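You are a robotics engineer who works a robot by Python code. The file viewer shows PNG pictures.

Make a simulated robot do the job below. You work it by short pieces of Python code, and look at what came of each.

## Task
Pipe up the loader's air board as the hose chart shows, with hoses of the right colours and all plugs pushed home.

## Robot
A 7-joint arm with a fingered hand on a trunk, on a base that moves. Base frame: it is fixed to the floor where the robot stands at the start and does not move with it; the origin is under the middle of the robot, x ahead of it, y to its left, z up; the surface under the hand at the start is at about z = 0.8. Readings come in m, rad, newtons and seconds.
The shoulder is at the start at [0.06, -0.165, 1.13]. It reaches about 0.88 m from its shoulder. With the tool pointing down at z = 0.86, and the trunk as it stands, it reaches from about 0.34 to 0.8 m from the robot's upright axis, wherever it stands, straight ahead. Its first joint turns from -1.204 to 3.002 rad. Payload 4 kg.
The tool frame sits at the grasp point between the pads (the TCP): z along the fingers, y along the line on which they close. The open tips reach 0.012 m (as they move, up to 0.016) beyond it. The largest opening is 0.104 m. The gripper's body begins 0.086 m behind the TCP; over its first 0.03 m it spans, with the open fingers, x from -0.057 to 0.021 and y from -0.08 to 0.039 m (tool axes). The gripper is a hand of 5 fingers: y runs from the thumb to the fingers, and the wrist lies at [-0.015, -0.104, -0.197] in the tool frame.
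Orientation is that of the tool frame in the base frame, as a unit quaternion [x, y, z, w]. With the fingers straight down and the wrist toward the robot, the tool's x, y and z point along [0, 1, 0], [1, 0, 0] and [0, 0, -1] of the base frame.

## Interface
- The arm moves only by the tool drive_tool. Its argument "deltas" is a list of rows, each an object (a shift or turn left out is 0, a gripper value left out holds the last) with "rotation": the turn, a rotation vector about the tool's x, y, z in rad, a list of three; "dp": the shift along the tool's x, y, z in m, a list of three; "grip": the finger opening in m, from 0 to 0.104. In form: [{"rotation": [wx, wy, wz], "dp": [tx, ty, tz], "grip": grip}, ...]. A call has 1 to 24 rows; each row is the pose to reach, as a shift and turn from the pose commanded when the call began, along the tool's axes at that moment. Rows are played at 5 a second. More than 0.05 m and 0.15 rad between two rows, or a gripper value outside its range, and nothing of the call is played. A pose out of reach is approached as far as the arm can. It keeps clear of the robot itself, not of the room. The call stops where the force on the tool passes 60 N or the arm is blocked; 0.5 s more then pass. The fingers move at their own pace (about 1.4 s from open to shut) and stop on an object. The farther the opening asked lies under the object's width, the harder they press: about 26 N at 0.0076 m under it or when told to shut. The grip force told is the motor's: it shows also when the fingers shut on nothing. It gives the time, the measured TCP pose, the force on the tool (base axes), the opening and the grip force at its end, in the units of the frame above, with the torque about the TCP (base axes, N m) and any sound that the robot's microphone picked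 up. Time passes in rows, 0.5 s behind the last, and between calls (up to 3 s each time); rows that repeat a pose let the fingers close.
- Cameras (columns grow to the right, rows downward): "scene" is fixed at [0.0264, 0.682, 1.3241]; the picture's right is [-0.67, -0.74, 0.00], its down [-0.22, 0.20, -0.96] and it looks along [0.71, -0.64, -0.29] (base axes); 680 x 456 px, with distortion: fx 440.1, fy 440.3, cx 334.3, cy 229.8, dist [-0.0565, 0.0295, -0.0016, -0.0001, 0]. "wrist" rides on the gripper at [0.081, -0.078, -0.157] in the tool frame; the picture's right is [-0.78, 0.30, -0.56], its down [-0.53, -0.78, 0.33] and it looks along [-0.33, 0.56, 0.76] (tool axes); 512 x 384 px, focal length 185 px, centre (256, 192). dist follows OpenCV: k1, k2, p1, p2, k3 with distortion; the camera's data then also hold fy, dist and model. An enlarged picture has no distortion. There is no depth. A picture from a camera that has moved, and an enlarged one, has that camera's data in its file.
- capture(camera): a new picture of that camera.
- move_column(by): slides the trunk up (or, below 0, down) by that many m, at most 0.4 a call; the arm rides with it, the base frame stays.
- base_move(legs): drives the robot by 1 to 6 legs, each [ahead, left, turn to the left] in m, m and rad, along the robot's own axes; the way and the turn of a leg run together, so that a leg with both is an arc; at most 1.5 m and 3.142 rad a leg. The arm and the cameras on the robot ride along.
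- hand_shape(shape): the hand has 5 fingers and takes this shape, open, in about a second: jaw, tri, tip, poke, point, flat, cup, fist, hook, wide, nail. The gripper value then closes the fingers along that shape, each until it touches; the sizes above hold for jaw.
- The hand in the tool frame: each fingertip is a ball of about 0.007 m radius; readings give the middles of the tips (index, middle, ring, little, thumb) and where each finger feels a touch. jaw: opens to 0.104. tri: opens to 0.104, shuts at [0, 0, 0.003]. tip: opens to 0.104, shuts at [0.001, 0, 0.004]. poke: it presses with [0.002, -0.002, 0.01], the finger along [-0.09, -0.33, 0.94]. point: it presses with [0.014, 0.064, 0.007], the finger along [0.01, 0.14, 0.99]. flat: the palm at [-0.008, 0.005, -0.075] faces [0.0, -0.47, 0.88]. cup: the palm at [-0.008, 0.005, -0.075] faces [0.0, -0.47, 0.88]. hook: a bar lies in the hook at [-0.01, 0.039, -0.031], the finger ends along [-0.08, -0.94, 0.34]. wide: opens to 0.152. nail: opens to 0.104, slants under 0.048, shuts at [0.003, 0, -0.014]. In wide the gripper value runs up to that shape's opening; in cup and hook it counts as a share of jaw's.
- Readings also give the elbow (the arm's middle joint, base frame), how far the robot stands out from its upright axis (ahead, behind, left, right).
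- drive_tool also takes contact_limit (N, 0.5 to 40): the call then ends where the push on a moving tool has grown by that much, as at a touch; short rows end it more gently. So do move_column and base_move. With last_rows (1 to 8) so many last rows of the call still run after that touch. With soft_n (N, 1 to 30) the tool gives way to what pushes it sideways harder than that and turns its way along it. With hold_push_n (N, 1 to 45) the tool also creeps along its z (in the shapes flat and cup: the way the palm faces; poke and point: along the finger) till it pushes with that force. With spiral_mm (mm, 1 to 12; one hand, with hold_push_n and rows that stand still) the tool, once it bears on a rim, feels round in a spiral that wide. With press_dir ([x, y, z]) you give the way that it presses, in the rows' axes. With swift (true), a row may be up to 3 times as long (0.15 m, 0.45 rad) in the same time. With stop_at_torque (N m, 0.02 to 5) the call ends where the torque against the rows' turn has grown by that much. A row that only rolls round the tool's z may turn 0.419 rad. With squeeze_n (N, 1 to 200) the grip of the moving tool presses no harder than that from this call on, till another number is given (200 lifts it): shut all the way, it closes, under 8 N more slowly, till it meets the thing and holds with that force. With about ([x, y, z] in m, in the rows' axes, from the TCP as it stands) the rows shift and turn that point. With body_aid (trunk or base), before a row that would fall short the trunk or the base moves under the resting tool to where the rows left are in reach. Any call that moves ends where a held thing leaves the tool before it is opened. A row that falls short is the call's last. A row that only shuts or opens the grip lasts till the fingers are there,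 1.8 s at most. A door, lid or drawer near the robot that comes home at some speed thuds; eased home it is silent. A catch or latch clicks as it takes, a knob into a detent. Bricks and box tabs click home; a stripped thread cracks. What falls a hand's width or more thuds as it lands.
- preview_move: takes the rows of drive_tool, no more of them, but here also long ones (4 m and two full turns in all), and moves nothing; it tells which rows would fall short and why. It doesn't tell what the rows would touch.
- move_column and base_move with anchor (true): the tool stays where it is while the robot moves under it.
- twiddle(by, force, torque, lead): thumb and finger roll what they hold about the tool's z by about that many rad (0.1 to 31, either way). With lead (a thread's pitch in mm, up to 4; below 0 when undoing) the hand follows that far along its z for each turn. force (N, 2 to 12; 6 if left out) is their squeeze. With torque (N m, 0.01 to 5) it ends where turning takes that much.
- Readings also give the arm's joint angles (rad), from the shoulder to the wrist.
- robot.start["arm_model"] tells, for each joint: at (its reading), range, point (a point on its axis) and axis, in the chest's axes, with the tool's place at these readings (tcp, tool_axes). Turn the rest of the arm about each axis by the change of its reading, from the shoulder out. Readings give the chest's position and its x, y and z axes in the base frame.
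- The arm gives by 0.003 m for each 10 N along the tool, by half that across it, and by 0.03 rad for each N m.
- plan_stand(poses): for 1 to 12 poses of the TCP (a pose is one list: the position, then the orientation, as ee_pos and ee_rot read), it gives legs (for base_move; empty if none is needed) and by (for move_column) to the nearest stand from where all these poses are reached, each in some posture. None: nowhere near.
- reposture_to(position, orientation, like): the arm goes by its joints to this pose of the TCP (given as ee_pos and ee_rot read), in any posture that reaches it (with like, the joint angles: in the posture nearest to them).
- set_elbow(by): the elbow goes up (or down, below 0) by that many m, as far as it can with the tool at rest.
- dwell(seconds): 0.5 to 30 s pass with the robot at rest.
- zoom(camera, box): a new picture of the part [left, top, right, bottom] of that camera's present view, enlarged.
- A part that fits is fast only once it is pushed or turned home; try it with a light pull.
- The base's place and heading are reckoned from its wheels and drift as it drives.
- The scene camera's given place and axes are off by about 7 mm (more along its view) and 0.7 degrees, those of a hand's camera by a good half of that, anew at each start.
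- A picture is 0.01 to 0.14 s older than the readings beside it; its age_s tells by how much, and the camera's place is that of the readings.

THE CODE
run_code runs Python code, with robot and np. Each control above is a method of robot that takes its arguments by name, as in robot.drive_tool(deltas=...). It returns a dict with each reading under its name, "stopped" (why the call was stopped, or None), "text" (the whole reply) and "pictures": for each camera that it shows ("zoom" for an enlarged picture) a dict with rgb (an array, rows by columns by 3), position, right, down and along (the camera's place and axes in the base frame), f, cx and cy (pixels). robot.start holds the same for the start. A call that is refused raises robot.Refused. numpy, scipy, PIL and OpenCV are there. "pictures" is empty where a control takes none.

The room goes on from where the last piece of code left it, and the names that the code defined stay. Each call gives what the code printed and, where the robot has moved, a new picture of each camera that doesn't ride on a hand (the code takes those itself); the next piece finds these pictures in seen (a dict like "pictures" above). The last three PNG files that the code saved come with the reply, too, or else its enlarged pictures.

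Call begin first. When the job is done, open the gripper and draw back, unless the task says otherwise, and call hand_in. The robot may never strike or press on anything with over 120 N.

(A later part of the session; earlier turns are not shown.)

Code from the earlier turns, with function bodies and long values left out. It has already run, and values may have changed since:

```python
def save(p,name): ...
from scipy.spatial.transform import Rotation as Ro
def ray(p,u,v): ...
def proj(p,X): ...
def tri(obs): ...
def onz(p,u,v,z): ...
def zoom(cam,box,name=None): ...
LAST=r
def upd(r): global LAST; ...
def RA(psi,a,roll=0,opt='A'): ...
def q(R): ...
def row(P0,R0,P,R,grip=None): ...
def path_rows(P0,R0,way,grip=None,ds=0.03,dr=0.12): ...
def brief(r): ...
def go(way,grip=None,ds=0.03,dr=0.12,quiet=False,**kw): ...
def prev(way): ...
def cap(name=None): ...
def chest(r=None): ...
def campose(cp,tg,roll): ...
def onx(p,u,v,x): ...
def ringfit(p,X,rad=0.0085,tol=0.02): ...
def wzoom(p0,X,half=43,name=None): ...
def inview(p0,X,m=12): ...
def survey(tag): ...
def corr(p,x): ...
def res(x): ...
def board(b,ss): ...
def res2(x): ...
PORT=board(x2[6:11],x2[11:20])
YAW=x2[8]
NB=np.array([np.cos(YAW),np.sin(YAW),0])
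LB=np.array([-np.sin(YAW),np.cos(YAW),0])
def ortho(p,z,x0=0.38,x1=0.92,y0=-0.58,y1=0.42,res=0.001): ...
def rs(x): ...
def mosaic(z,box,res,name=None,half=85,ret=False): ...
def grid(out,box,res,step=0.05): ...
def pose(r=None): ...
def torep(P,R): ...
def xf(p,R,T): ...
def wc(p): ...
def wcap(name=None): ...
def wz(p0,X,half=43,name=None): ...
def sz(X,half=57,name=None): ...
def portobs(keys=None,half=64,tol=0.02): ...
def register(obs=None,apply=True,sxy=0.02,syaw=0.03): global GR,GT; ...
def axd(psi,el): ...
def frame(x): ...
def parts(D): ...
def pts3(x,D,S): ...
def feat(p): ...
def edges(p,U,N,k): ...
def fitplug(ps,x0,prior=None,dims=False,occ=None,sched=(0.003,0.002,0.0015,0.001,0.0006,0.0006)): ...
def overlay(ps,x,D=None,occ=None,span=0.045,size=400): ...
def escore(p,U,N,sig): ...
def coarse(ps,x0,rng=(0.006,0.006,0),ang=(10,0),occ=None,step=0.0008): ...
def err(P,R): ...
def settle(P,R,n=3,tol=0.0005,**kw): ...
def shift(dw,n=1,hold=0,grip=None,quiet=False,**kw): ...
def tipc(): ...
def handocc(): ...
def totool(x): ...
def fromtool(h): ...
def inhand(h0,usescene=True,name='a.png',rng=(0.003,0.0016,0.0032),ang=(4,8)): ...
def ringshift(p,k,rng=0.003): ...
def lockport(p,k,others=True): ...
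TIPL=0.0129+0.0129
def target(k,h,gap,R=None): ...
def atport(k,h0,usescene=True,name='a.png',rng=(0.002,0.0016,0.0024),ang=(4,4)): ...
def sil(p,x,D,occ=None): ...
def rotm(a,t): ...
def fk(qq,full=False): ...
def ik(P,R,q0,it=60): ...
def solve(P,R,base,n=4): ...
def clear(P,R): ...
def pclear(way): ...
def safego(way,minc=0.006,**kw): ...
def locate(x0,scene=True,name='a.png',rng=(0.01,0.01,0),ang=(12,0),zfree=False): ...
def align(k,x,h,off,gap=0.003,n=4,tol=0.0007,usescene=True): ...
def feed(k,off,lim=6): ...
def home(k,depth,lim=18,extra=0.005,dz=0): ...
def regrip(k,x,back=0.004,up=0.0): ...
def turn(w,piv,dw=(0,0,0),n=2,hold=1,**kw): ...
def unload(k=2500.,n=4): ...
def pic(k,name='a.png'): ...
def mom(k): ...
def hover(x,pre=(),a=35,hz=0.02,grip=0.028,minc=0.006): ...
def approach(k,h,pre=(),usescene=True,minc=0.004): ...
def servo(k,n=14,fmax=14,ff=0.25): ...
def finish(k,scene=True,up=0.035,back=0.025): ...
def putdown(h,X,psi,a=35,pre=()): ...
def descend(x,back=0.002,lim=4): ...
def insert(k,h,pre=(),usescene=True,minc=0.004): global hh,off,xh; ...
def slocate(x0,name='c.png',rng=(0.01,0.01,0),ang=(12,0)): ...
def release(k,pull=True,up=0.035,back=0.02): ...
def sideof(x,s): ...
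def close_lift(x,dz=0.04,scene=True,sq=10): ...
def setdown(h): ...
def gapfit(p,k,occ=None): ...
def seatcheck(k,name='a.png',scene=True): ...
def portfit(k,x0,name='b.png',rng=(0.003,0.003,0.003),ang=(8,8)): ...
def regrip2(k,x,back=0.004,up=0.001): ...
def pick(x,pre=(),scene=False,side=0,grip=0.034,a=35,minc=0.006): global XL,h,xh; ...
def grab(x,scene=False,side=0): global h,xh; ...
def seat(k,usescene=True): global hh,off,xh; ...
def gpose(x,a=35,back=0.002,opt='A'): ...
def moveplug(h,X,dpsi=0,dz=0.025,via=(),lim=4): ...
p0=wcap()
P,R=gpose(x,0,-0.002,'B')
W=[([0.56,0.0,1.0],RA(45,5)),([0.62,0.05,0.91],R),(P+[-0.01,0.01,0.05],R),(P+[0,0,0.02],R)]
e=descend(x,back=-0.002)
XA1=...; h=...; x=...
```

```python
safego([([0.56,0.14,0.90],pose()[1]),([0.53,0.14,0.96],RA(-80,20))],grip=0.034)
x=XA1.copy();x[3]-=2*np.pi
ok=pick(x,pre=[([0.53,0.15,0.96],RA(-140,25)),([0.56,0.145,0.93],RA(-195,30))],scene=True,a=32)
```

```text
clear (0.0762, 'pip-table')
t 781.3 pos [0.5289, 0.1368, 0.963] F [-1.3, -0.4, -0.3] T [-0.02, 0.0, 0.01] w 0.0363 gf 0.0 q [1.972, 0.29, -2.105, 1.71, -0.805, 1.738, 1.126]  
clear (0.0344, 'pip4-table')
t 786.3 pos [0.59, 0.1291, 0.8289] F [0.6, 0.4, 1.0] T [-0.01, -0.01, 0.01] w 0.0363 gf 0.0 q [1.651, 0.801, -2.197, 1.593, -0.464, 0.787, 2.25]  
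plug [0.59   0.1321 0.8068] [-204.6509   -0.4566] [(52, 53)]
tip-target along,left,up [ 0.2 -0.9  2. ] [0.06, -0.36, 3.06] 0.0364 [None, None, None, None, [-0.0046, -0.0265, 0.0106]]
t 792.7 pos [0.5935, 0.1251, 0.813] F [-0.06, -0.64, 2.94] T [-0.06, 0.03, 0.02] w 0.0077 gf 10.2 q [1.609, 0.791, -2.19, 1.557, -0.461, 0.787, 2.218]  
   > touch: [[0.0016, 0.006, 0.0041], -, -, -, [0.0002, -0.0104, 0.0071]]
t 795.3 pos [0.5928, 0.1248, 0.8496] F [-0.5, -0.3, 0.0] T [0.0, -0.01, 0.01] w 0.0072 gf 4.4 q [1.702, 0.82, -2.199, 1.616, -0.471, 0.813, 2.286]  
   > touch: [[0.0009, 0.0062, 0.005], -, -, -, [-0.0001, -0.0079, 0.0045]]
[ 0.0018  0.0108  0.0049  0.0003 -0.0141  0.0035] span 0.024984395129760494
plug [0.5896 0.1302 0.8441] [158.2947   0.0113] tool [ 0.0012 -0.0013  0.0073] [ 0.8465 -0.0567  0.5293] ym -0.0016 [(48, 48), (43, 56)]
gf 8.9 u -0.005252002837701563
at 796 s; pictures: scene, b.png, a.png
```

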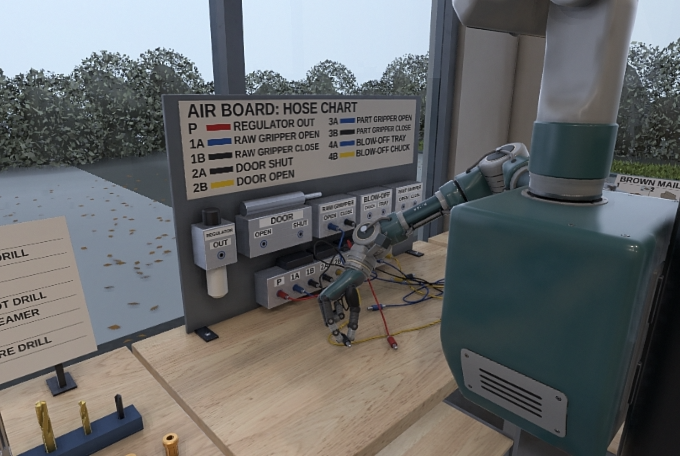

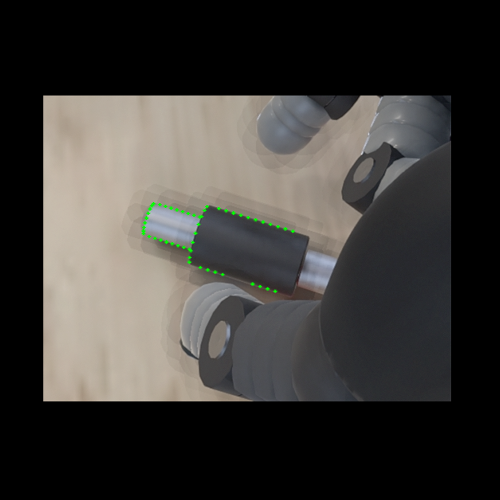

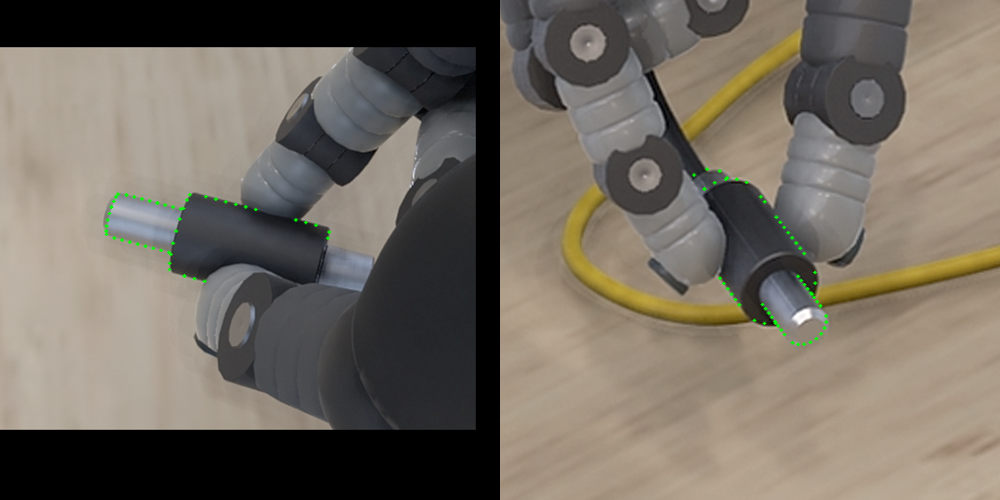

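```python
r=safego([([0.59,0.12,0.96],RA(-200,28)),([0.61,0.09,1.05],RA(-170,22)),([0.62,0.07,1.06],RA(-110,22))],contact_limit=4)
if r and not r['stopped']:
    r=safego([([0.64,0.05,1.06],RA(-55,25)),([0.70,0.04,1.04],RA(-5,32))],contact_limit=4)
if r and not r['stopped']:
    xh,h=inhand(h,usescene=True,name='b.png',ang=(12,12))
    res_=approach('DS',h)
    if res_: xh,hh,off=res_
```

```text
clear (0.0814, 'wrist-plate')
t 807.2 pos [0.619, 0.066, 1.0606] F [0.9, -0.3, -0.6] T [-0.02, 0.01, 0.01] w 0.0046 gf 8.9 q [2.047, 0.386, -2.159, 1.237, -0.625, 2.005, 1.194]  
   > touch: [[0.0008, 0.0055, 0.0046], -, -, -, [-0.0008, -0.0084, 0.0048]]
clear (0.0893, 'wrist-plate')
t 812.5 pos [0.6963, 0.0357, 1.0411] F [0.2, 0.0, -0.7] T [-0.01, -0.06, -0.01] w 0.0046 gf 8.8 q [2.267, 0.475, -2.286, 1.92, -1.723, 1.607, -0.047]  
   > touch: [[0.0003, 0.0051, 0.0052], -, -, -, [-0.0012, -0.008, 0.0047]]
plug [0.702  0.0423 1.0333] [-1.3026  0.7417] tool [-0.001  -0.0022  0.0085] [ 0.8556 -0.0639  0.5137] ym -0.0013 [(39, 43), (38, 44)]
clear (0.0738, 'pip-RO')
t 816.8 pos [0.7692, 0.032, 1.0053] F [-0.7, 1.2, 0.7] T [0.02, 0.01, -0.01] w 0.005 gf 9.1 q [2.066, 0.459, -2.218, 1.667, -1.868, 1.566, -0.211]  
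   > touch: [[-0.0001, 0.0052, 0.0048], -, -, -, [-0.0017, -0.0072, 0.0056]]
plug [0.7729 0.0376 0.9973] [-2.149  -1.5146] tool [-0.0027 -0.0009  0.0078] [ 0.8422 -0.0096  0.5391] ym -0.0012 [(30, 40), (32, 41)]
clear (0.0449, 'pip-face')
  ring [('DS', [0.7, 0.2], 0.4)]
  ring [('DO', [0.2, 0.2], 0.67), ('DS', [-0.2, 0.3], 0.42)]
DS tip (in,left,up) mm [-8.   2.5  1.4] yaw,el [3.6 1.7] tool [-0.0008 -0.0015  0.01  ] [ 0.8557 -0.0689  0.5129] ym -0.0004 [(39, 42), (46, 55)]
  ring [('DS', [1.1, -1.0], 0.31)]
  ring [('DO', [0.2, 0.2], 0.66), ('DS', [-0.2, 0.3], 0.36)]
DS tip (in,left,up) mm [-6.5  0.3 -0.3] yaw,el [0.2 0. ] tool [-0.0025 -0.0016  0.0085] [ 0.8554 -0.071   0.513 ] ym -0.0004 [(37, 40), (44, 49)]
clear (0.044, 'pip-face') (0.033, 'pip-face')
at 820 s; pictures: scene, b.png, c.png, a.png
```

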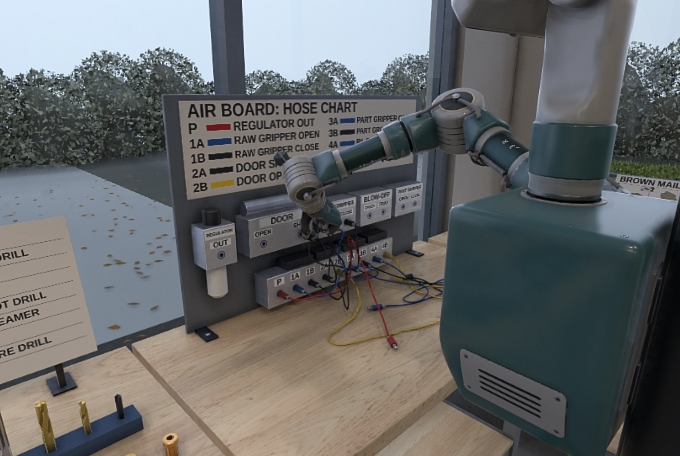

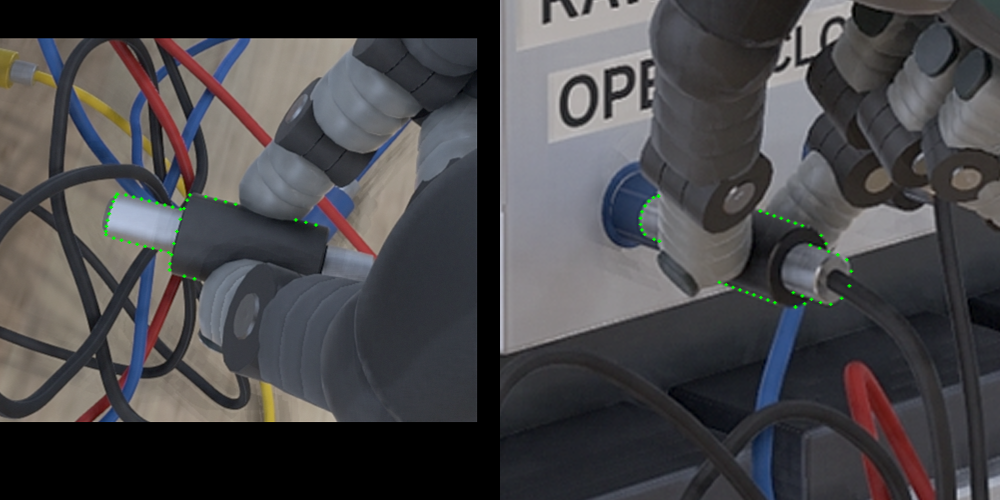

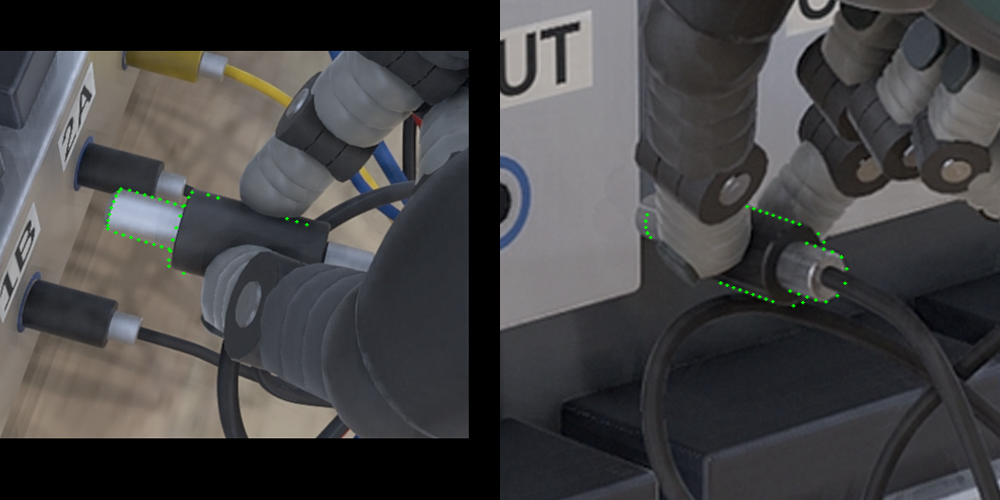

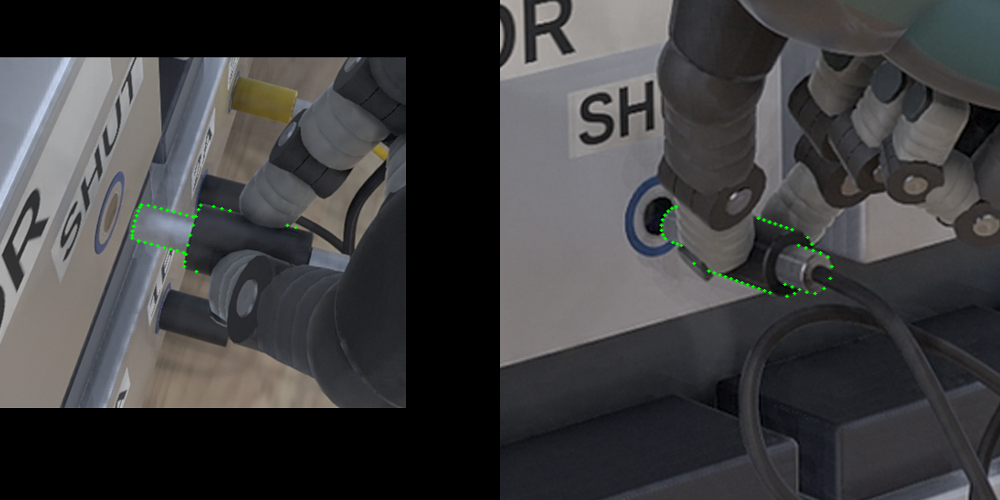

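```python
upd(robot.drive_tool(deltas=[{'grip':0.0}],squeeze_n=12))
feed('DS',off,lim=5)
x=portfit('DS',fromtool(hh),'b.png',ang=(4,4))
print(np.array(LAST['fingertips'])[[0,4]])
```

```text
t 823.1 pos [0.813, 0.0333, 0.9991] F [-3.2, -0.3, 0.5] T [-0.02, 0.02, -0.01] w 0.0041 gf 10.9 q [1.991, 0.391, -2.206, 1.463, -1.876, 1.513, -0.309] STOP stopped in row 8: the force on the tool changed by as much as was asked; the commanded pose now lies on the row's line, as far along as the tool got
   > touch: [[0.0002, 0.0064, 0.005], -, -, -, [-0.0018, -0.0066, 0.0056]]
   > stopped in row 8: the force on the tool changed by as much as was asked; the commanded pose now lies on the row's line, as far along as the tool got
tip depth by arm -0.8
  ring [('DS', [1.2, -0.6], 0.18)]
  ring [('DO', [0.2, 0.1], 0.67), ('DS', [-0.2, 0.3], 0.27)]
tip [-0.7  2.5 -0.8] [5.7634 0.9175] [(35, 42), (44, 55)] tipc-plug [-0.4 -2.6  7.2]
[[ 0.0016  0.0093  0.0046]
 [-0.0009 -0.0107  0.003 ]]
at 823 s; pictures: scene, b.png
```

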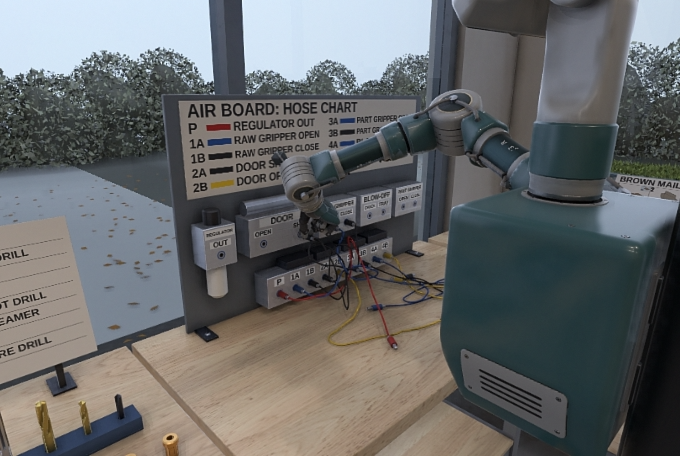

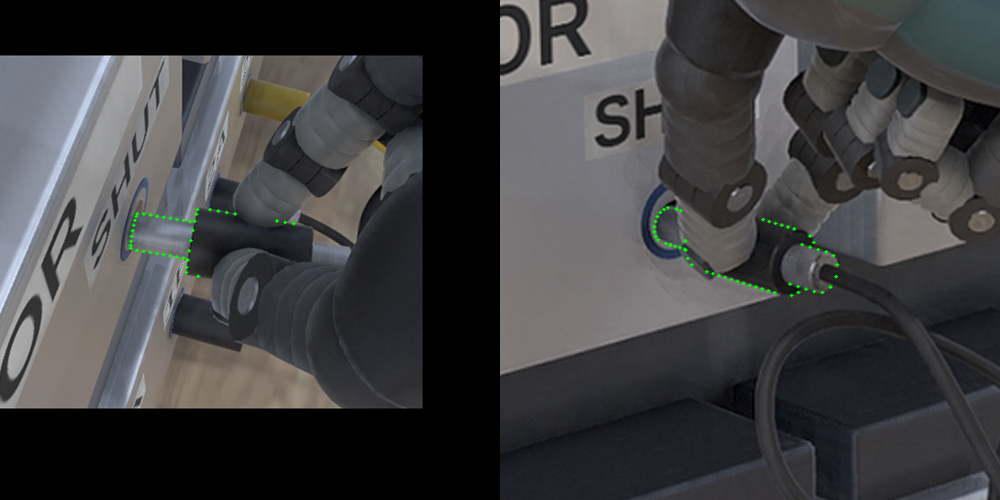

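```python
hh=totool(x)
tip=x[:3]+TIPL*axd(x[3],x[4])
turn(np.radians([0,0,-4]),tip,-NB*0.004-LB*0.0022+[0,0,0.0008],n=2,hold=1)
xh,hh,off=atport('DS',hh)
xh,hh,off=align('DS',xh,hh,off,gap=0.0025,n=2,tol=0.0008)
if np.hypot(off[1],off[2])<0.0012:
    feed('DS',off,lim=5); x=portfit('DS',fromtool(hh),'b.png',ang=(4,4)); print(np.array(LAST['fingertips'])[[0,4]])
```

```text
t 824.2 pos [0.8088, 0.0356, 0.9988] F [0.0, 0.2, -0.4] T [0.0, 0.0, 0.01] w 0.0058 gf 5.1 q [1.986, 0.37, -2.201, 1.443, -1.848, 1.559, -0.265]  
   > touch: [[-0.0003, 0.0049, 0.0043], -, -, -, [0.0, -0.0072, 0.0057]]
  ring [('DS', [0.6, -1.6], 0.19)]
  ring [('DO', [0.2, 0.2], 0.66), ('DS', [-0.3, 0.4], 0.28)]
DS tip (in,left,up) mm [-3.4  6.1  3.7] yaw,el [7.  7.3] tool [-0.0013 -0.0037  0.009 ] [ 0.8872 -0.2502  0.3878] ym -0.0006 [(15, 40), (37, 54)]
Traceback (most recent call last):
  File "code106", line 6, in <module>
    xh,hh,off=align('DS',xh,hh,off,gap=0.0025,n=2,tol=0.0008)
              ~~~~~^^^^^^^^^^^^^^^^^^^^^^^^^^^^^^^^^^^^^^^^^^
  File "code32", line 9, in align
    r=upd(robot.drive_tool(deltas=[rw,rw],contact_limit=5))
          ~~~~~~~~~~~~~~~~^^^^^^^^^^^^^^^^^^^^^^^^^^^^^^^^
Refused: row 1 steps farther than a row can; nothing moved
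at 824 s; pictures: scene, a.png
```

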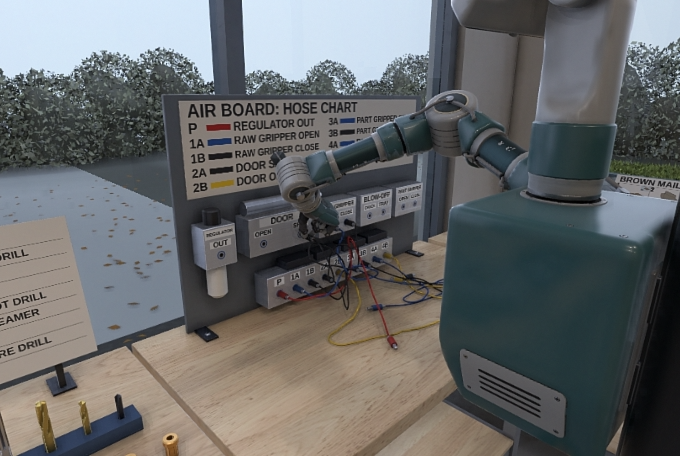

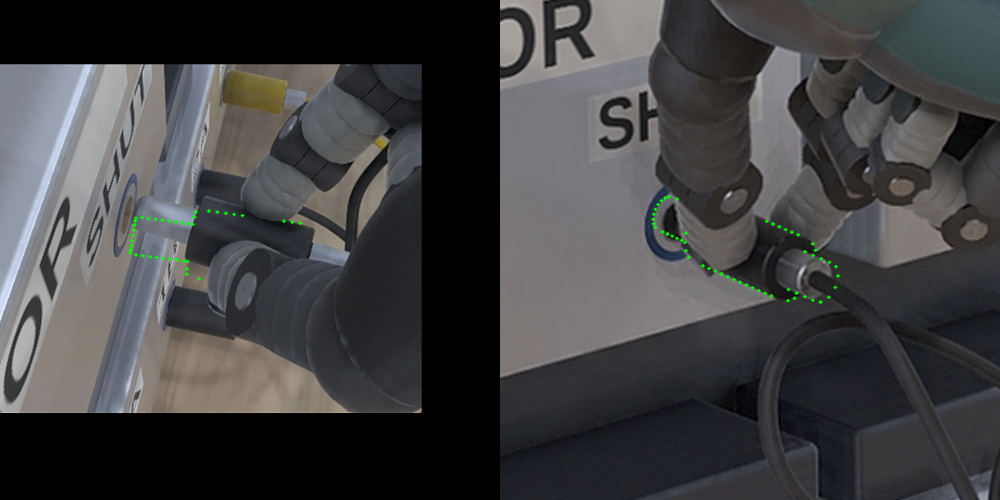

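```python
def goodfit(): return all(a>=0.7*b for a,b in fitplug.q)
def align(k,x,h,off,gap=0.003,n=4,tol=0.0007,usescene=True):
    for i in range(n):
        if not goodfit():
            x,h,off=atport(k,h,usescene,rng=(0.003,0.004,0.003),ang=(12,8))
            if not goodfit(): print('poor fit');return x,h,np.array([off[0],9,9])
        d=axd(x[3],x[4]);w=np.cross(d,NB)
        if np.hypot(off[1],off[2])<tol and np.linalg.norm(w)<0.045: break
        if np.linalg.norm(w)<0.025: w=w*0
        w=w*min(1,0.12/(np.linalg.norm(w)+1e-9))
        P0,R0=pose();tip=P0+R0@(h[0]+TIPL*h[1]);dt=NB*(-gap-off[0])*0.7-0.85*(LB*off[1]+np.array([0,0,off[2]]))
        Rw=Ro.from_rotvec(w).as_matrix();P=tip+dt+Rw@(P0-tip);rw=row(P0,R0,P,Rw@R0)
        r=upd(robot.drive_tool(deltas=[rw,rw],contact_limit=5))
        if r['stopped']: brief(r)
        x,h,off=atport(k,h,usescene)
    return x,h,off
h0=(np.array([-0.0025,-0.0016,0.0085]),np.array([0.8554,-0.071,0.513]))
xh,hh,off=atport('DS',h0,rng=(0.003,0.003,0.003),ang=(8,8))
xh,hh,off=align('DS',xh,hh,off,gap=0.003,n=3,tol=0.0008)
```

```text
ring [('DS', [0.6, -1.6], 0.19)]
  ring [('DO', [0.2, 0.2], 0.66), ('DS', [-0.3, 0.4], 0.28)]
DS tip (in,left,up) mm [-3.  -1.5 -0.3] yaw,el [-5.6  0.6] tool [-0.0015 -0.0018  0.0101] [ 0.8607 -0.0349  0.5079] ym -0.0006 [(38, 42), (37, 44)]
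  ring [('DS', [0.5, -1.7], 0.22)]
  ring [('DO', [0.2, 0.0], 0.67), ('DS', [-0.2, 0.3], 0.34)]
DS tip (in,left,up) mm [-2.4 -0.1  1.5] yaw,el [-0.8  1.1] tool [-0.0026 -0.0016  0.0101] [ 0.8732 -0.0244  0.4868] ym -0.001 [(31, 40), (39, 49)]
  ring [('DS', [0.3, -0.3], 0.23)]
  ring [('DO', [0.2, 0.2], 0.66), ('DS', [-0.3, 0.3], 0.32)]
DS tip (in,left,up) mm [-3.4  0.2 -1. ] yaw,el [ 0.6 -0.4] tool [-0.0021 -0.0024  0.0102] [ 0.8593 -0.0488  0.5092] ym -0.0003 [(39, 44), (43, 51)]
  ring [('DS', [0.2, -0.2], 0.23)]
  ring [('DO', [0.2, 0.2], 0.67), ('DS', [-0.2, 0.3], 0.33)]
DS tip (in,left,up) mm [-3.  -0.1 -0.7] yaw,el [ 0.5 -0.4] tool [-0.0022 -0.0024  0.0102] [ 0.8593 -0.0472  0.5093] ym -0.0003 [(40, 44), (49, 51)]
at 826 s; pictures: scene, a.png
```

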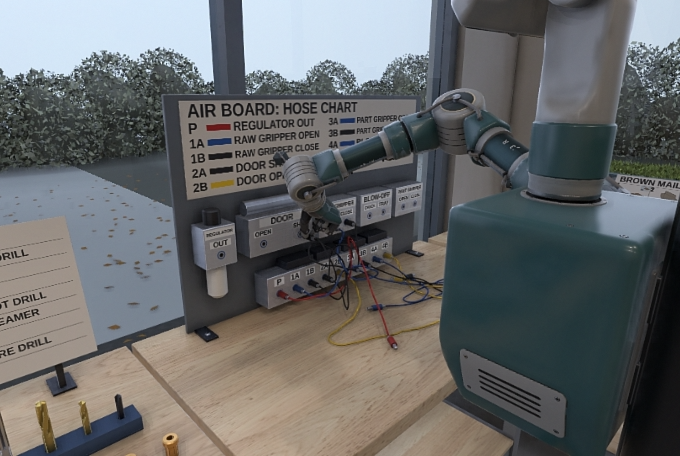

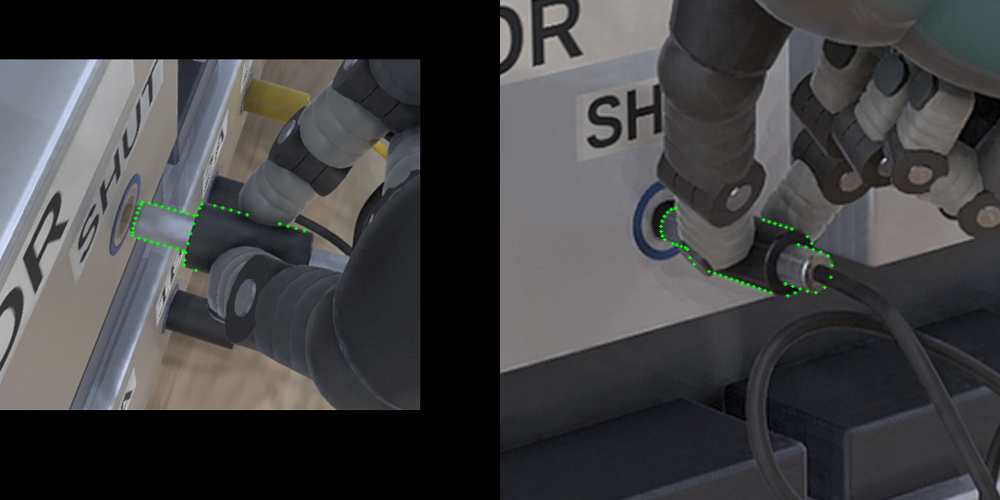

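```python
shift(NB*0.012+[0,0,0.0006],n=10,contact_limit=5)
x=portfit('DS',fromtool(hh),'b.png',ang=(8,8)); print(np.array(LAST['fingertips'])[[0,4]])
```

```text
t 829.0 pos [0.8174, 0.0339, 1.0007] F [-2.7, -0.7, 0.8] T [0.01, 0.03, -0.02] w 0.0026 gf 12.0 q [1.991, 0.396, -2.203, 1.45, -1.881, 1.499, -0.356] STOP stopped in row 10: the force on the tool changed by as much as was asked; the commanded pose now lies on the row's line, as far along as the tool got
   > touch: [[-0.0006, 0.0054, 0.0058], -, -, -, [-0.0018, -0.0065, 0.0055]]
   > stopped in row 10: the force on the tool changed by as much as was asked; the commanded pose now lies on the row's line, as far along as the tool got
  ring [('DS', [0.9, -1.5], 0.15)]
  ring [('DO', [0.1, 0.1], 0.67), ('DS', [-0.3, 0.3], 0.27)]
tip [3.8 0.1 0.1] [ 1.8464 -0.4394] [(23, 25), (35, 41)] tipc-plug [-0.4 -1.4  7.3]
[[ 0.0014  0.008   0.0057]
 [ 0.     -0.0109  0.0031]]
at 829 s; pictures: scene, b.png
```

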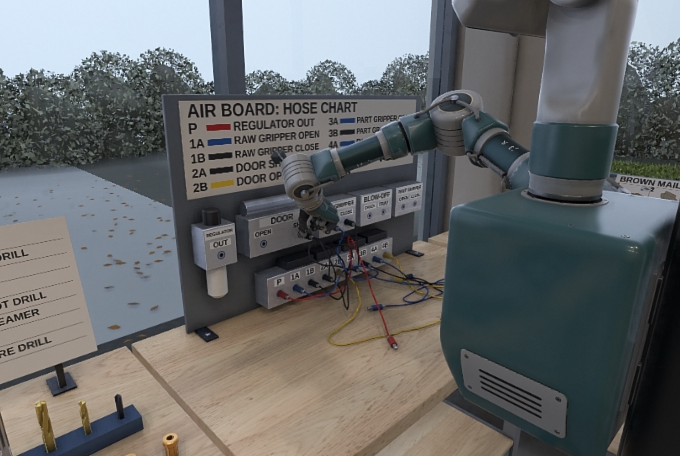

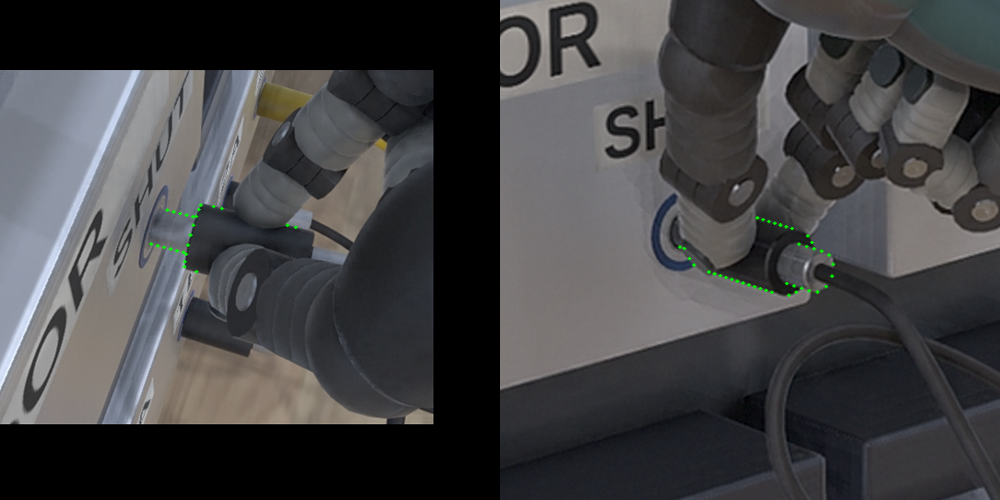

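```python
for i in range(3):
    shift(NB*0.002+LB*0.0005,n=1,hold=2)
    x=portfit('DS',fromtool(totool(x)),'b.png',ang=(4,4)); dep=(x[:3]+TIPL*axd(x[3],x[4])-PORT['DS'])@NB
    f=np.array(LAST['fingertips']);print('span',f[0,1]-f[4,1])
    if dep>0.0058 or -LAST['mean force'][0]>6.5 or f[0,1]-f[4,1]<0.016: break
```

```text
t 829.6 pos [0.8202, 0.0346, 0.9997] F [-3.21, -1.22, 0.86] T [0.02, -0.01, -0.06] w 0.0026 gf 11.5 q [1.988, 0.393, -2.201, 1.44, -1.88, 1.497, -0.36]  
   > touch: [[-0.0002, 0.0046, 0.0069], -, -, -, [-0.0003, -0.0064, 0.0042]]
  ring [('DS', [0.3, -1.6], 0.13)]
  ring [('DO', [0.2, 0.0], 0.67), ('DS', [-0.2, 0.3], 0.24)]
tip [ 5.4  0.  -0.3] [ 1.84   -0.3969] [(21, 23), (36, 38)] tipc-plug [ 0.8 -0.7  6.7]
span 0.019
t 830.3 pos [0.8209, 0.0337, 0.9994] F [-4.98, -1.28, 1.21] T [-0.02, 0.03, -0.05] w 0.0026 gf 11.5 q [1.984, 0.387, -2.201, 1.429, -1.88, 1.497, -0.365]  
   > touch: [[0.0005, 0.0043, 0.0057], -, -, -, [-0.0008, -0.0052, 0.0045]]
  ring [('DS', [1.7, -0.0], 0.12)]
  ring [('DO', [0.2, 0.0], 0.68), ('DS', [-0.2, 0.3], 0.2)]
tip [ 6.6  0.  -0.2] [ 0.5696 -0.7718] [(22, 23), (31, 37)] tipc-plug [ 0.3 -2.2  6.1]
span 0.019
at 830 s; pictures: scene, b.png
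```

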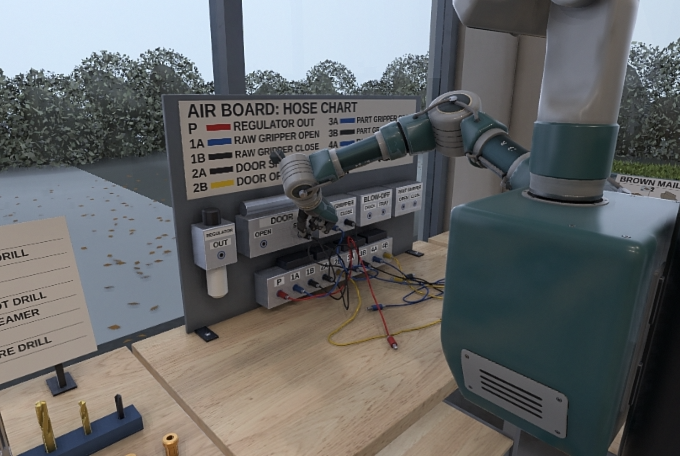

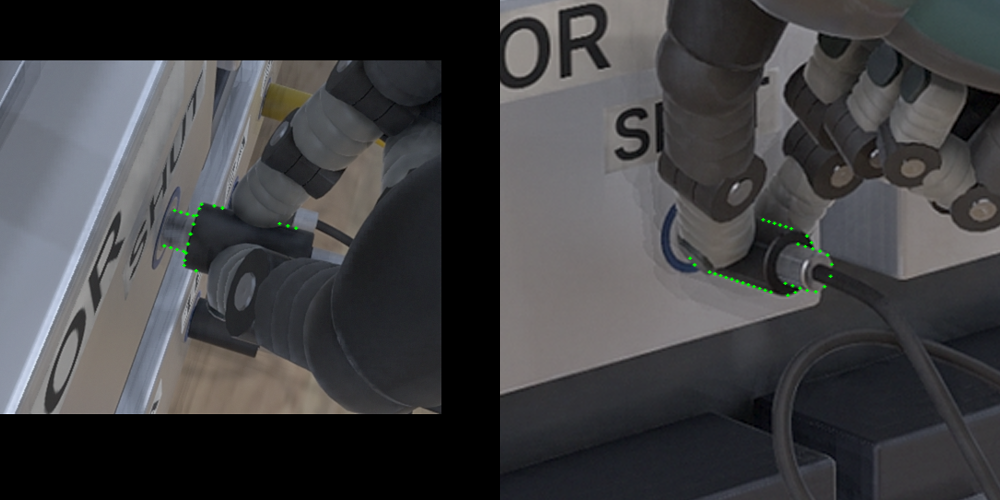

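```python
shift([0,0,0],n=1,grip=0.028,squeeze_n=200)
x=portfit('DS',x,'b.png',ang=(4,8))
if (x[:3]+TIPL*axd(x[3],x[4])-PORT['DS'])@NB>0.004:
    x=regrip2('DS',x)
    sn=servo('DS');pic('DS')
    if sn: finish('DS')
```

```text
t 832.9 pos [0.8199, 0.0351, 1.0016] F [-0.09, -0.22, 0.06] T [0.01, 0.0, 0.01] w 0.0274 gf 0.0 q [1.99, 0.394, -2.199, 1.442, -1.881, 1.497, -0.36]  
  ring [('DS', [0.4, -1.4], 0.11)]
  ring [('DO', [0.2, 0.0], 0.68)]
tip [ 6.6 -0.1 -0.2] [-0.5722 -1.0968] [(36, 36), (39, 41)] tipc-plug [-0.7 -1.2  8.2]
  ring [('DS', [0.6, -1.4], 0.14)]
  ring [('DO', [0.2, 0.1], 0.67)]
tip [6.5 0.2 0.1] [-0.45  -0.985] [(35, 39), (38, 40)] tipc-plug [-1.6 -0.  -0.8]
  ring [('DS', [0.4, -1.4], 0.14)]
  ring [('DO', [0.2, 0.1], 0.67)]
tip [ 6.6  0.  -0. ] [-0.3987 -0.9192] [(40, 41), (36, 38)] tipc-plug [-2.9 -1.   0.7]
t 837.8 pos [0.8177, 0.0368, 0.9944] F [-0.64, -0.72, 0.01] T [-0.01, -0.01, -0.01] w 0.0084 gf 14.5 q [1.981, 0.393, -2.201, 1.452, -1.887, 1.497, -0.342]  
   > touch: [[-0.0003, 0.0074, 0.0059], -, -, -, [-0.0001, -0.0073, 0.0038]]
t 838.9 pos [0.8169, 0.0355, 0.9933] F [0.24, 0.51, 1.02] T [0.04, -0.04, -0.02] w 0.0076 gf 11.3 q [1.981, 0.396, -2.203, 1.457, -1.89, 1.496, -0.339]  
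   > touch: [[-0.0003, 0.0069, 0.0054], -, -, -, [-0.0002, -0.0081, 0.0034]]
0 F [-2.5 -0.5  0.5] m [-0.04  0.   -0.03] d [ 0.9 -0.8  0.5] gf 26.0 tips [  2  11   5   0 -11   3]  
1 F [-3.8 -1.5  1.3] m [-0.03 -0.01 -0.01] d [ 1.6  1.1 -0.1] gf 25.9 tips [  1  11   4  -1 -12   2]  
2 F [-8.1 -2.5  1.1] m [-0.02  0.02  0.01] d [ 2.9 -0.5  0.9] gf 26.0 tips [  1  11   4   0 -10   2]  
3 F [-11.  -3.   2.] m [-0.01  0.02 -0.01] d [3.6 0.3 0.8] gf 25.6 tips [  1  11   4  -1 -10   2]  
4 F [-13.2  -3.5   1.9] m [-0.   -0.    0.03] d [4.4 1.2 0.8] gf 26.0 tips [  1  11   4   1 -10   3]  
5 F [-11.8  -3.7   1.9] m [0.   0.01 0.02] d [8.5 0.7 0.4] gf 26.0 tips [  1  11   4   1 -10   3] snap 
final push [-12.5, -3.1, 2.2]
unloaded [0.51, 0.05, 0.01]
pull N 3.8 moved mm -0.4
t 853.4 pos [0.8012, 0.0336, 1.0319] F [0.2, -0.5, -0.5] T [-0.02, 0.0, -0.03] w 0.031 gf 0.1 q [2.058, 0.431, -2.175, 1.522, -1.857, 1.553, -0.361]  
DS wrist gap mm 4.0 score 0.41 ring 0.17
DS scene gap mm -1.2 score 0.82 ring 0.31
at 853 s; pictures: scene, b.png, a.png, c.png
```

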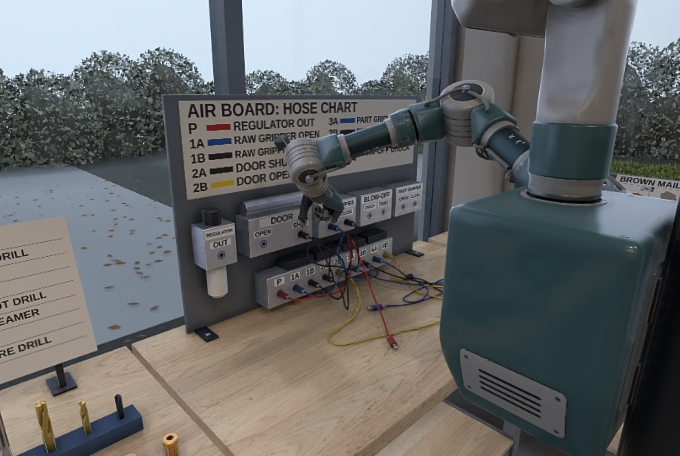

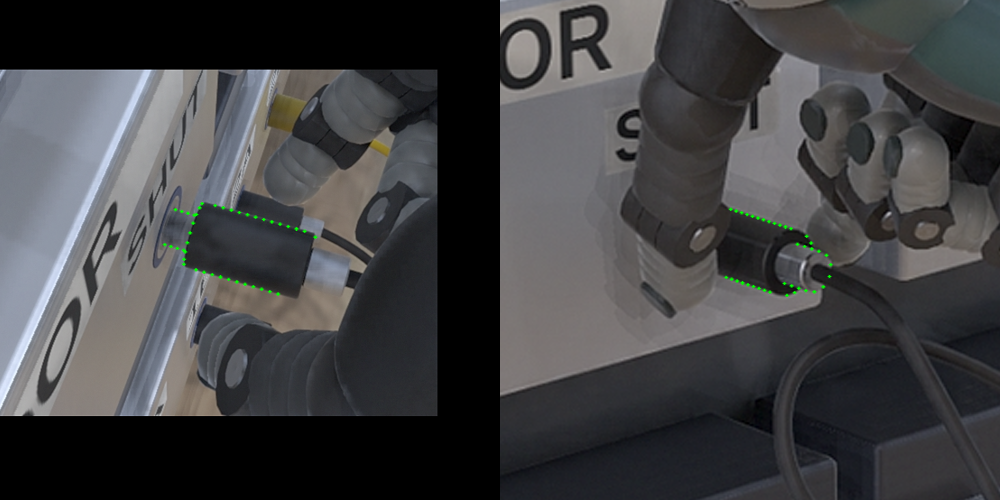

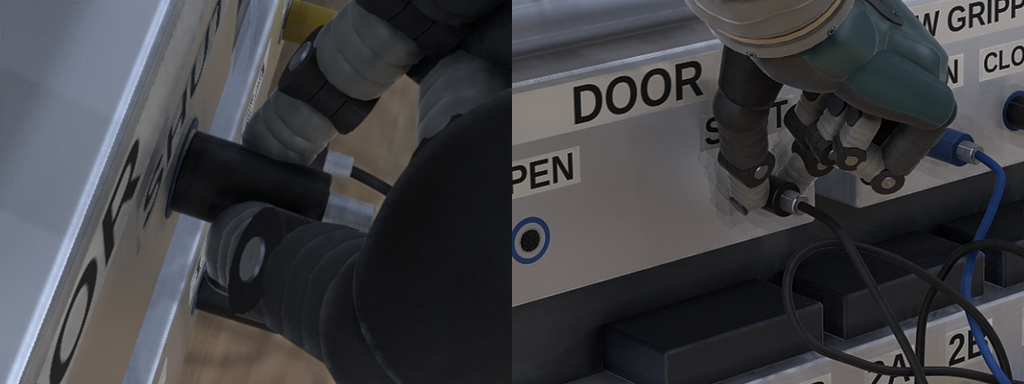

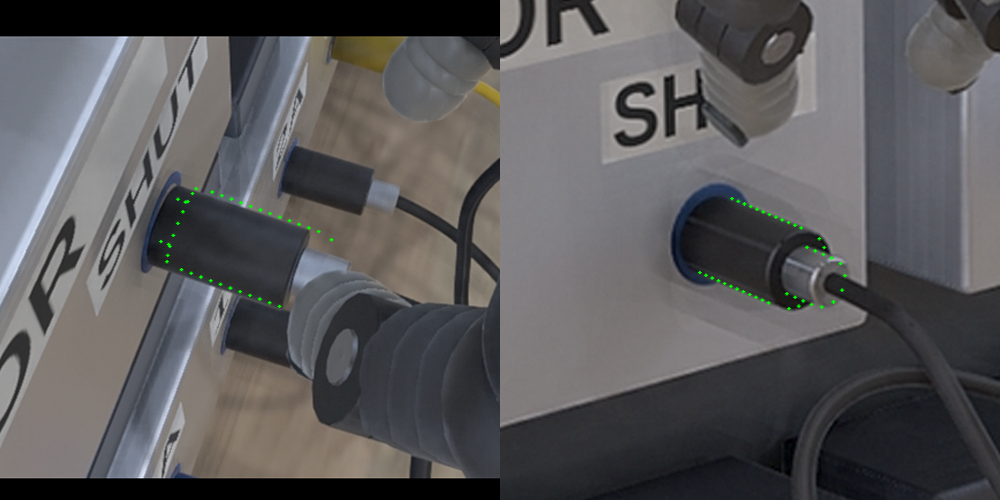

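```python
safego([([0.74,0.04,1.09],RA(0,33)),([0.62,0.06,1.09],RA(0,30))],contact_limit=5)
Rr=RA(np.degrees(YAW),33)
for by in (0.213,0.27,0.33):
    for nm,P,R in [('RG',PORT['RG']-NB*0.012,Rr),('DO',PORT['DO']-NB*0.012,Rr),('red',np.array([0.553,0.014,0.81]),RA(150,32)),('yel',np.array([0.532,-0.168,0.81]),RA(-106,35))]:
        b=solve(P,R,(0.134,by,0,1.135),3);print(by,nm,b and (np.round(b[0],2),round(b[1],2)))
print(prev([(PORT['RG']-NB*0.06,Rr),(PORT['RG']-NB*0.008,Rr)]))
print(prev([(PORT['DO']-NB*0.06,Rr),(PORT['DO']-NB*0.008,Rr)]))
```

```text
clear (0.0725, 'pip-face')
t 862.1 pos [0.6175, 0.056, 1.0906] F [-0.2, -1.0, -0.2] T [-0.03, -0.02, 0.0] w 0.031 gf 0.0 q [2.342, 0.59, -2.072, 2.159, -1.634, 1.808, -0.045]  
0.213 RG (array([ 1.82, -0.1 , -1.99,  1.02, -1.88,  1.68, -0.33]), np.float64(0.3))
0.213 DO (array([ 1.89,  0.18, -2.05,  1.31, -1.92,  1.6 , -0.31]), np.float64(0.4))
0.213 red (array([ 1.17,  1.2 , -1.56,  1.65, -0.85,  1.05,  2.37]), np.float64(0.63))
0.213 yel (array([ 1.64,  0.86, -2.23,  1.47, -1.3 ,  1.82,  1.01]), np.float64(0.19))
0.27 RG (array([ 1.87,  0.05, -2.04,  1.2 , -1.87,  1.63, -0.29]), np.float64(0.38))
0.27 DO (array([ 1.89,  0.33, -2.04,  1.4 , -1.98,  1.58, -0.34]), np.float64(0.42))
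0.27 red (array([ 1.15,  1.25, -1.54,  1.54, -0.8 ,  1.16,  2.24]), np.float64(0.76))
0.27 yel (array([ 1.63,  0.94, -2.23,  1.38, -1.39,  1.84,  0.87]), np.float64(0.17))
0.33 RG (array([ 1.9 ,  0.21, -2.05,  1.33, -1.92,  1.6 , -0.3 ]), np.float64(0.4))
0.33 DO (array([ 1.89,  0.48, -2.03,  1.47, -2.06,  1.56, -0.4 ]), np.float64(0.45))
0.33 red (array([ 1.17,  1.27, -1.55,  1.39, -0.75,  1.29,  2.11]), np.float64(0.72))
0.33 yel (array([ 1.61,  0.99, -2.22,  1.26, -1.47,  1.84,  0.7 ]), np.float64(0.16))
every row is in reach
every row is in reach
at 862 s; pictures: scene
```

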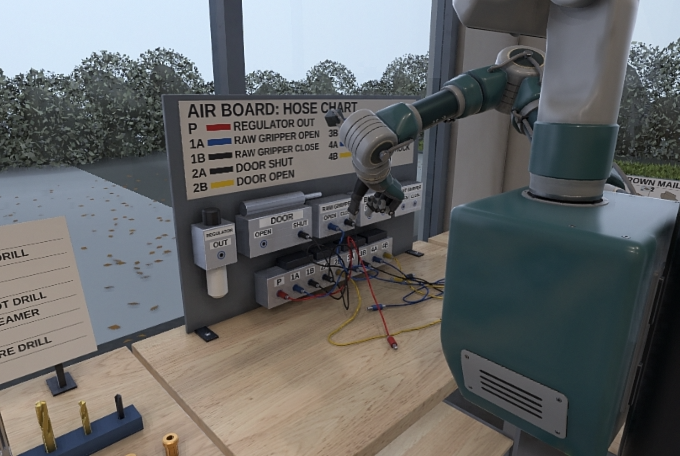

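```python
x=slocate(np.r_[0.555,0.015,0.807,np.radians(150),0],rng=(0.012,0.012,0),ang=(16,0));x[3]-=2*np.pi
safego([([0.53,0.05,1.02],RA(-80,20))],grip=0.034)
ok=pick(x,pre=[([0.51,0.04,0.98],RA(-145,25)),([0.52,0.03,0.93],RA(-200,30))],scene=True,a=32)
```

```text
plug [0.5559 0.0187 0.807 ] [148.2834   0.5871] [(67, 69)]
clear (0.2049, 'wrist-face')
t 865.0 pos [0.5277, 0.0472, 1.0186] F [-0.2, -0.2, -0.5] T [0.0, -0.02, -0.01] w 0.0362 gf 0.1 q [2.185, 0.49, -2.229, 1.82, -0.796, 1.824, 0.96]  
clear (0.0346, 'pip4-table')
t 870.2 pos [0.5588, 0.0101, 0.8302] F [0.4, 0.4, -0.5] T [0.01, -0.01, 0.0] w 0.0364 gf 0.1 q [1.656, 1.131, -2.182, 1.653, -0.576, 0.901, 2.22]  
plug [0.5575 0.0177 0.807 ] [-211.2596    0.3121] [(55, 56)]
tip-target along,left,up [0.6 0.2 1.2] [0.03, 0.0, 1.6] 0.0302 [None, None, None, None, [-0.0057, -0.0191, 0.0099]]
t 875.8 pos [0.5579, 0.0112, 0.8109] F [0.08, -0.55, 3.05] T [-0.09, 0.01, -0.02] w 0.0115 gf 10.2 q [1.607, 1.114, -2.176, 1.628, -0.564, 0.876, 2.183]  
   > touch: [[-0.0002, 0.0058, 0.0042], -, -, -, [0.0001, -0.0088, 0.0057]]
t 878.5 pos [0.5578, 0.0106, 0.8509] F [-0.1, 0.0, 0.5] T [0.0, -0.04, 0.0] w 0.0136 gf 4.5 q [1.703, 1.159, -2.173, 1.686, -0.606, 0.927, 2.274]  
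   > touch: [[0.0011, 0.0071, 0.0038], -, -, -, [0.0011, -0.0067, 0.0027]]
[ 0.0012  0.0118  0.0035  0.002  -0.0133  0.002 ] span 0.02515750385074004
plug [0.5555 0.0156 0.8461] [148.2096  -1.3833] tool [ 0.0008 -0.0018  0.0061] [0.8357 0.0014 0.5491] ym -0.0007 [(48, 48), (48, 55)]
gf 8.9 u -0.004597807637492303
at 879 s; pictures: scene, c.png, b.png, a.png
```

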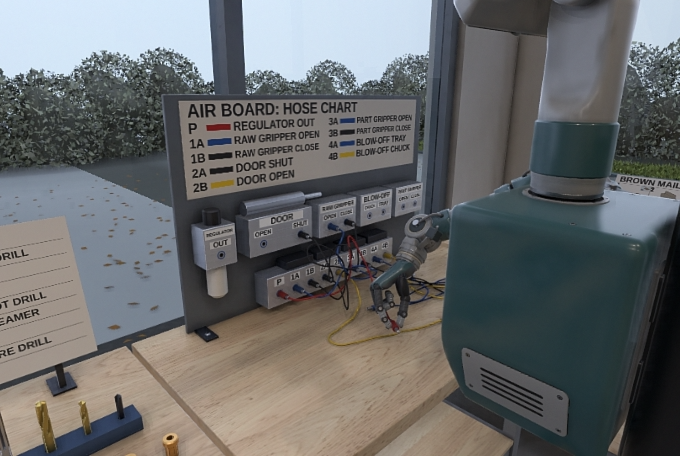

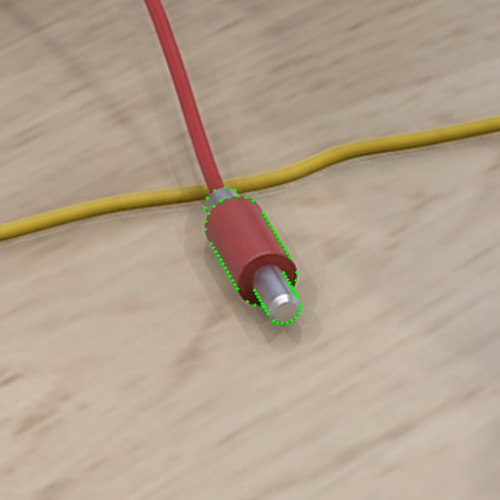

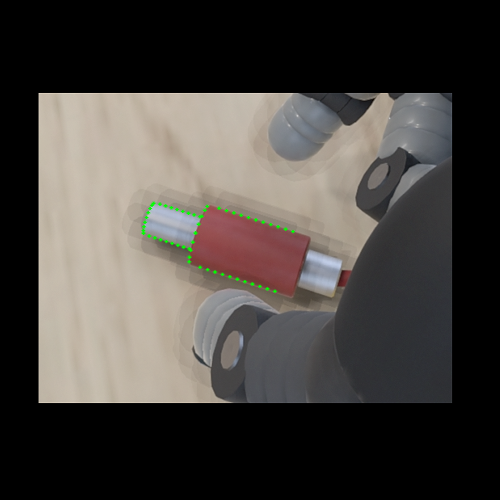

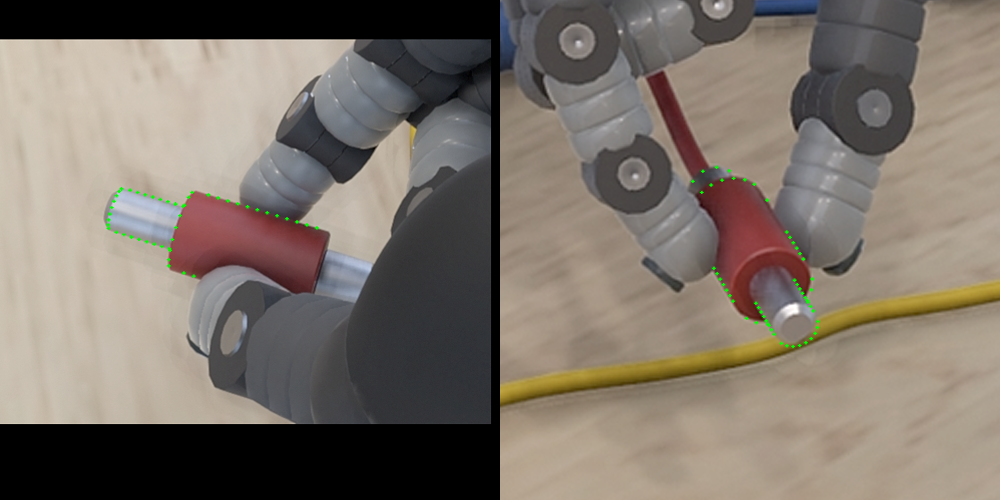

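```python
r=safego([([0.57,0.02,0.96],RA(-205,28)),([0.60,0.01,1.05],RA(-170,22)),([0.605,0.01,1.06],RA(-110,22))],contact_limit=4)
if r and not r['stopped']:
    r=safego([([0.62,0.03,1.06],RA(-55,25)),([0.65,0.08,1.03],RA(-5,32)),([0.70,0.19,1.0],RA(0,33))],contact_limit=3.5)
brief(upd(robot.dwell(seconds=0.5)))
xh,h=inhand(h,usescene=True,name='b.png',ang=(12,12)); sz([0.76,0.06,0.91],120,'c.png')
```

```text
clear (0.0835, 'pip4-table')
t 889.7 pos [0.6021, 0.0064, 1.0593] F [0.1, -0.7, 0.4] T [0.02, -0.01, 0.01] w 0.0085 gf 9.0 q [2.112, 0.529, -2.227, 1.344, -0.674, 2.004, 1.124]  
   > touch: [[0.0012, 0.0064, 0.004], -, -, -, [0.0018, -0.0074, 0.0039]]
clear (0.1075, 'wrist-plate')
t 899.7 pos [0.6994, 0.1824, 1.0026] F [0.4, -0.9, 0.2] T [0.03, 0.01, 0.02] w 0.0082 gf 8.9 q [2.091, 0.136, -2.14, 1.752, -1.681, 1.658, 0.098]  
   > touch: [[0.0015, 0.006, 0.0041], -, -, -, [0.0008, -0.0073, 0.0034]]
t 900.2 pos [0.6998, 0.1824, 1.0029] F [0.34, -0.15, -0.11] T [0.0, 0.06, -0.01] w 0.0082 gf 8.2 q [2.091, 0.136, -2.14, 1.751, -1.681, 1.658, 0.098]  
   > touch: [[0.0017, 0.006, 0.0035], -, -, -, [0.0012, -0.0068, 0.0029]]
plug [0.7036 0.1884 0.9972] [0.6797 2.0307] tool [-0.0013 -0.0013  0.006 ] [ 0.8594 -0.0156  0.5111] ym -0.0011 [(42, 43), (31, 36)]
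at 900 s; pictures: scene, b.png, c.png
```

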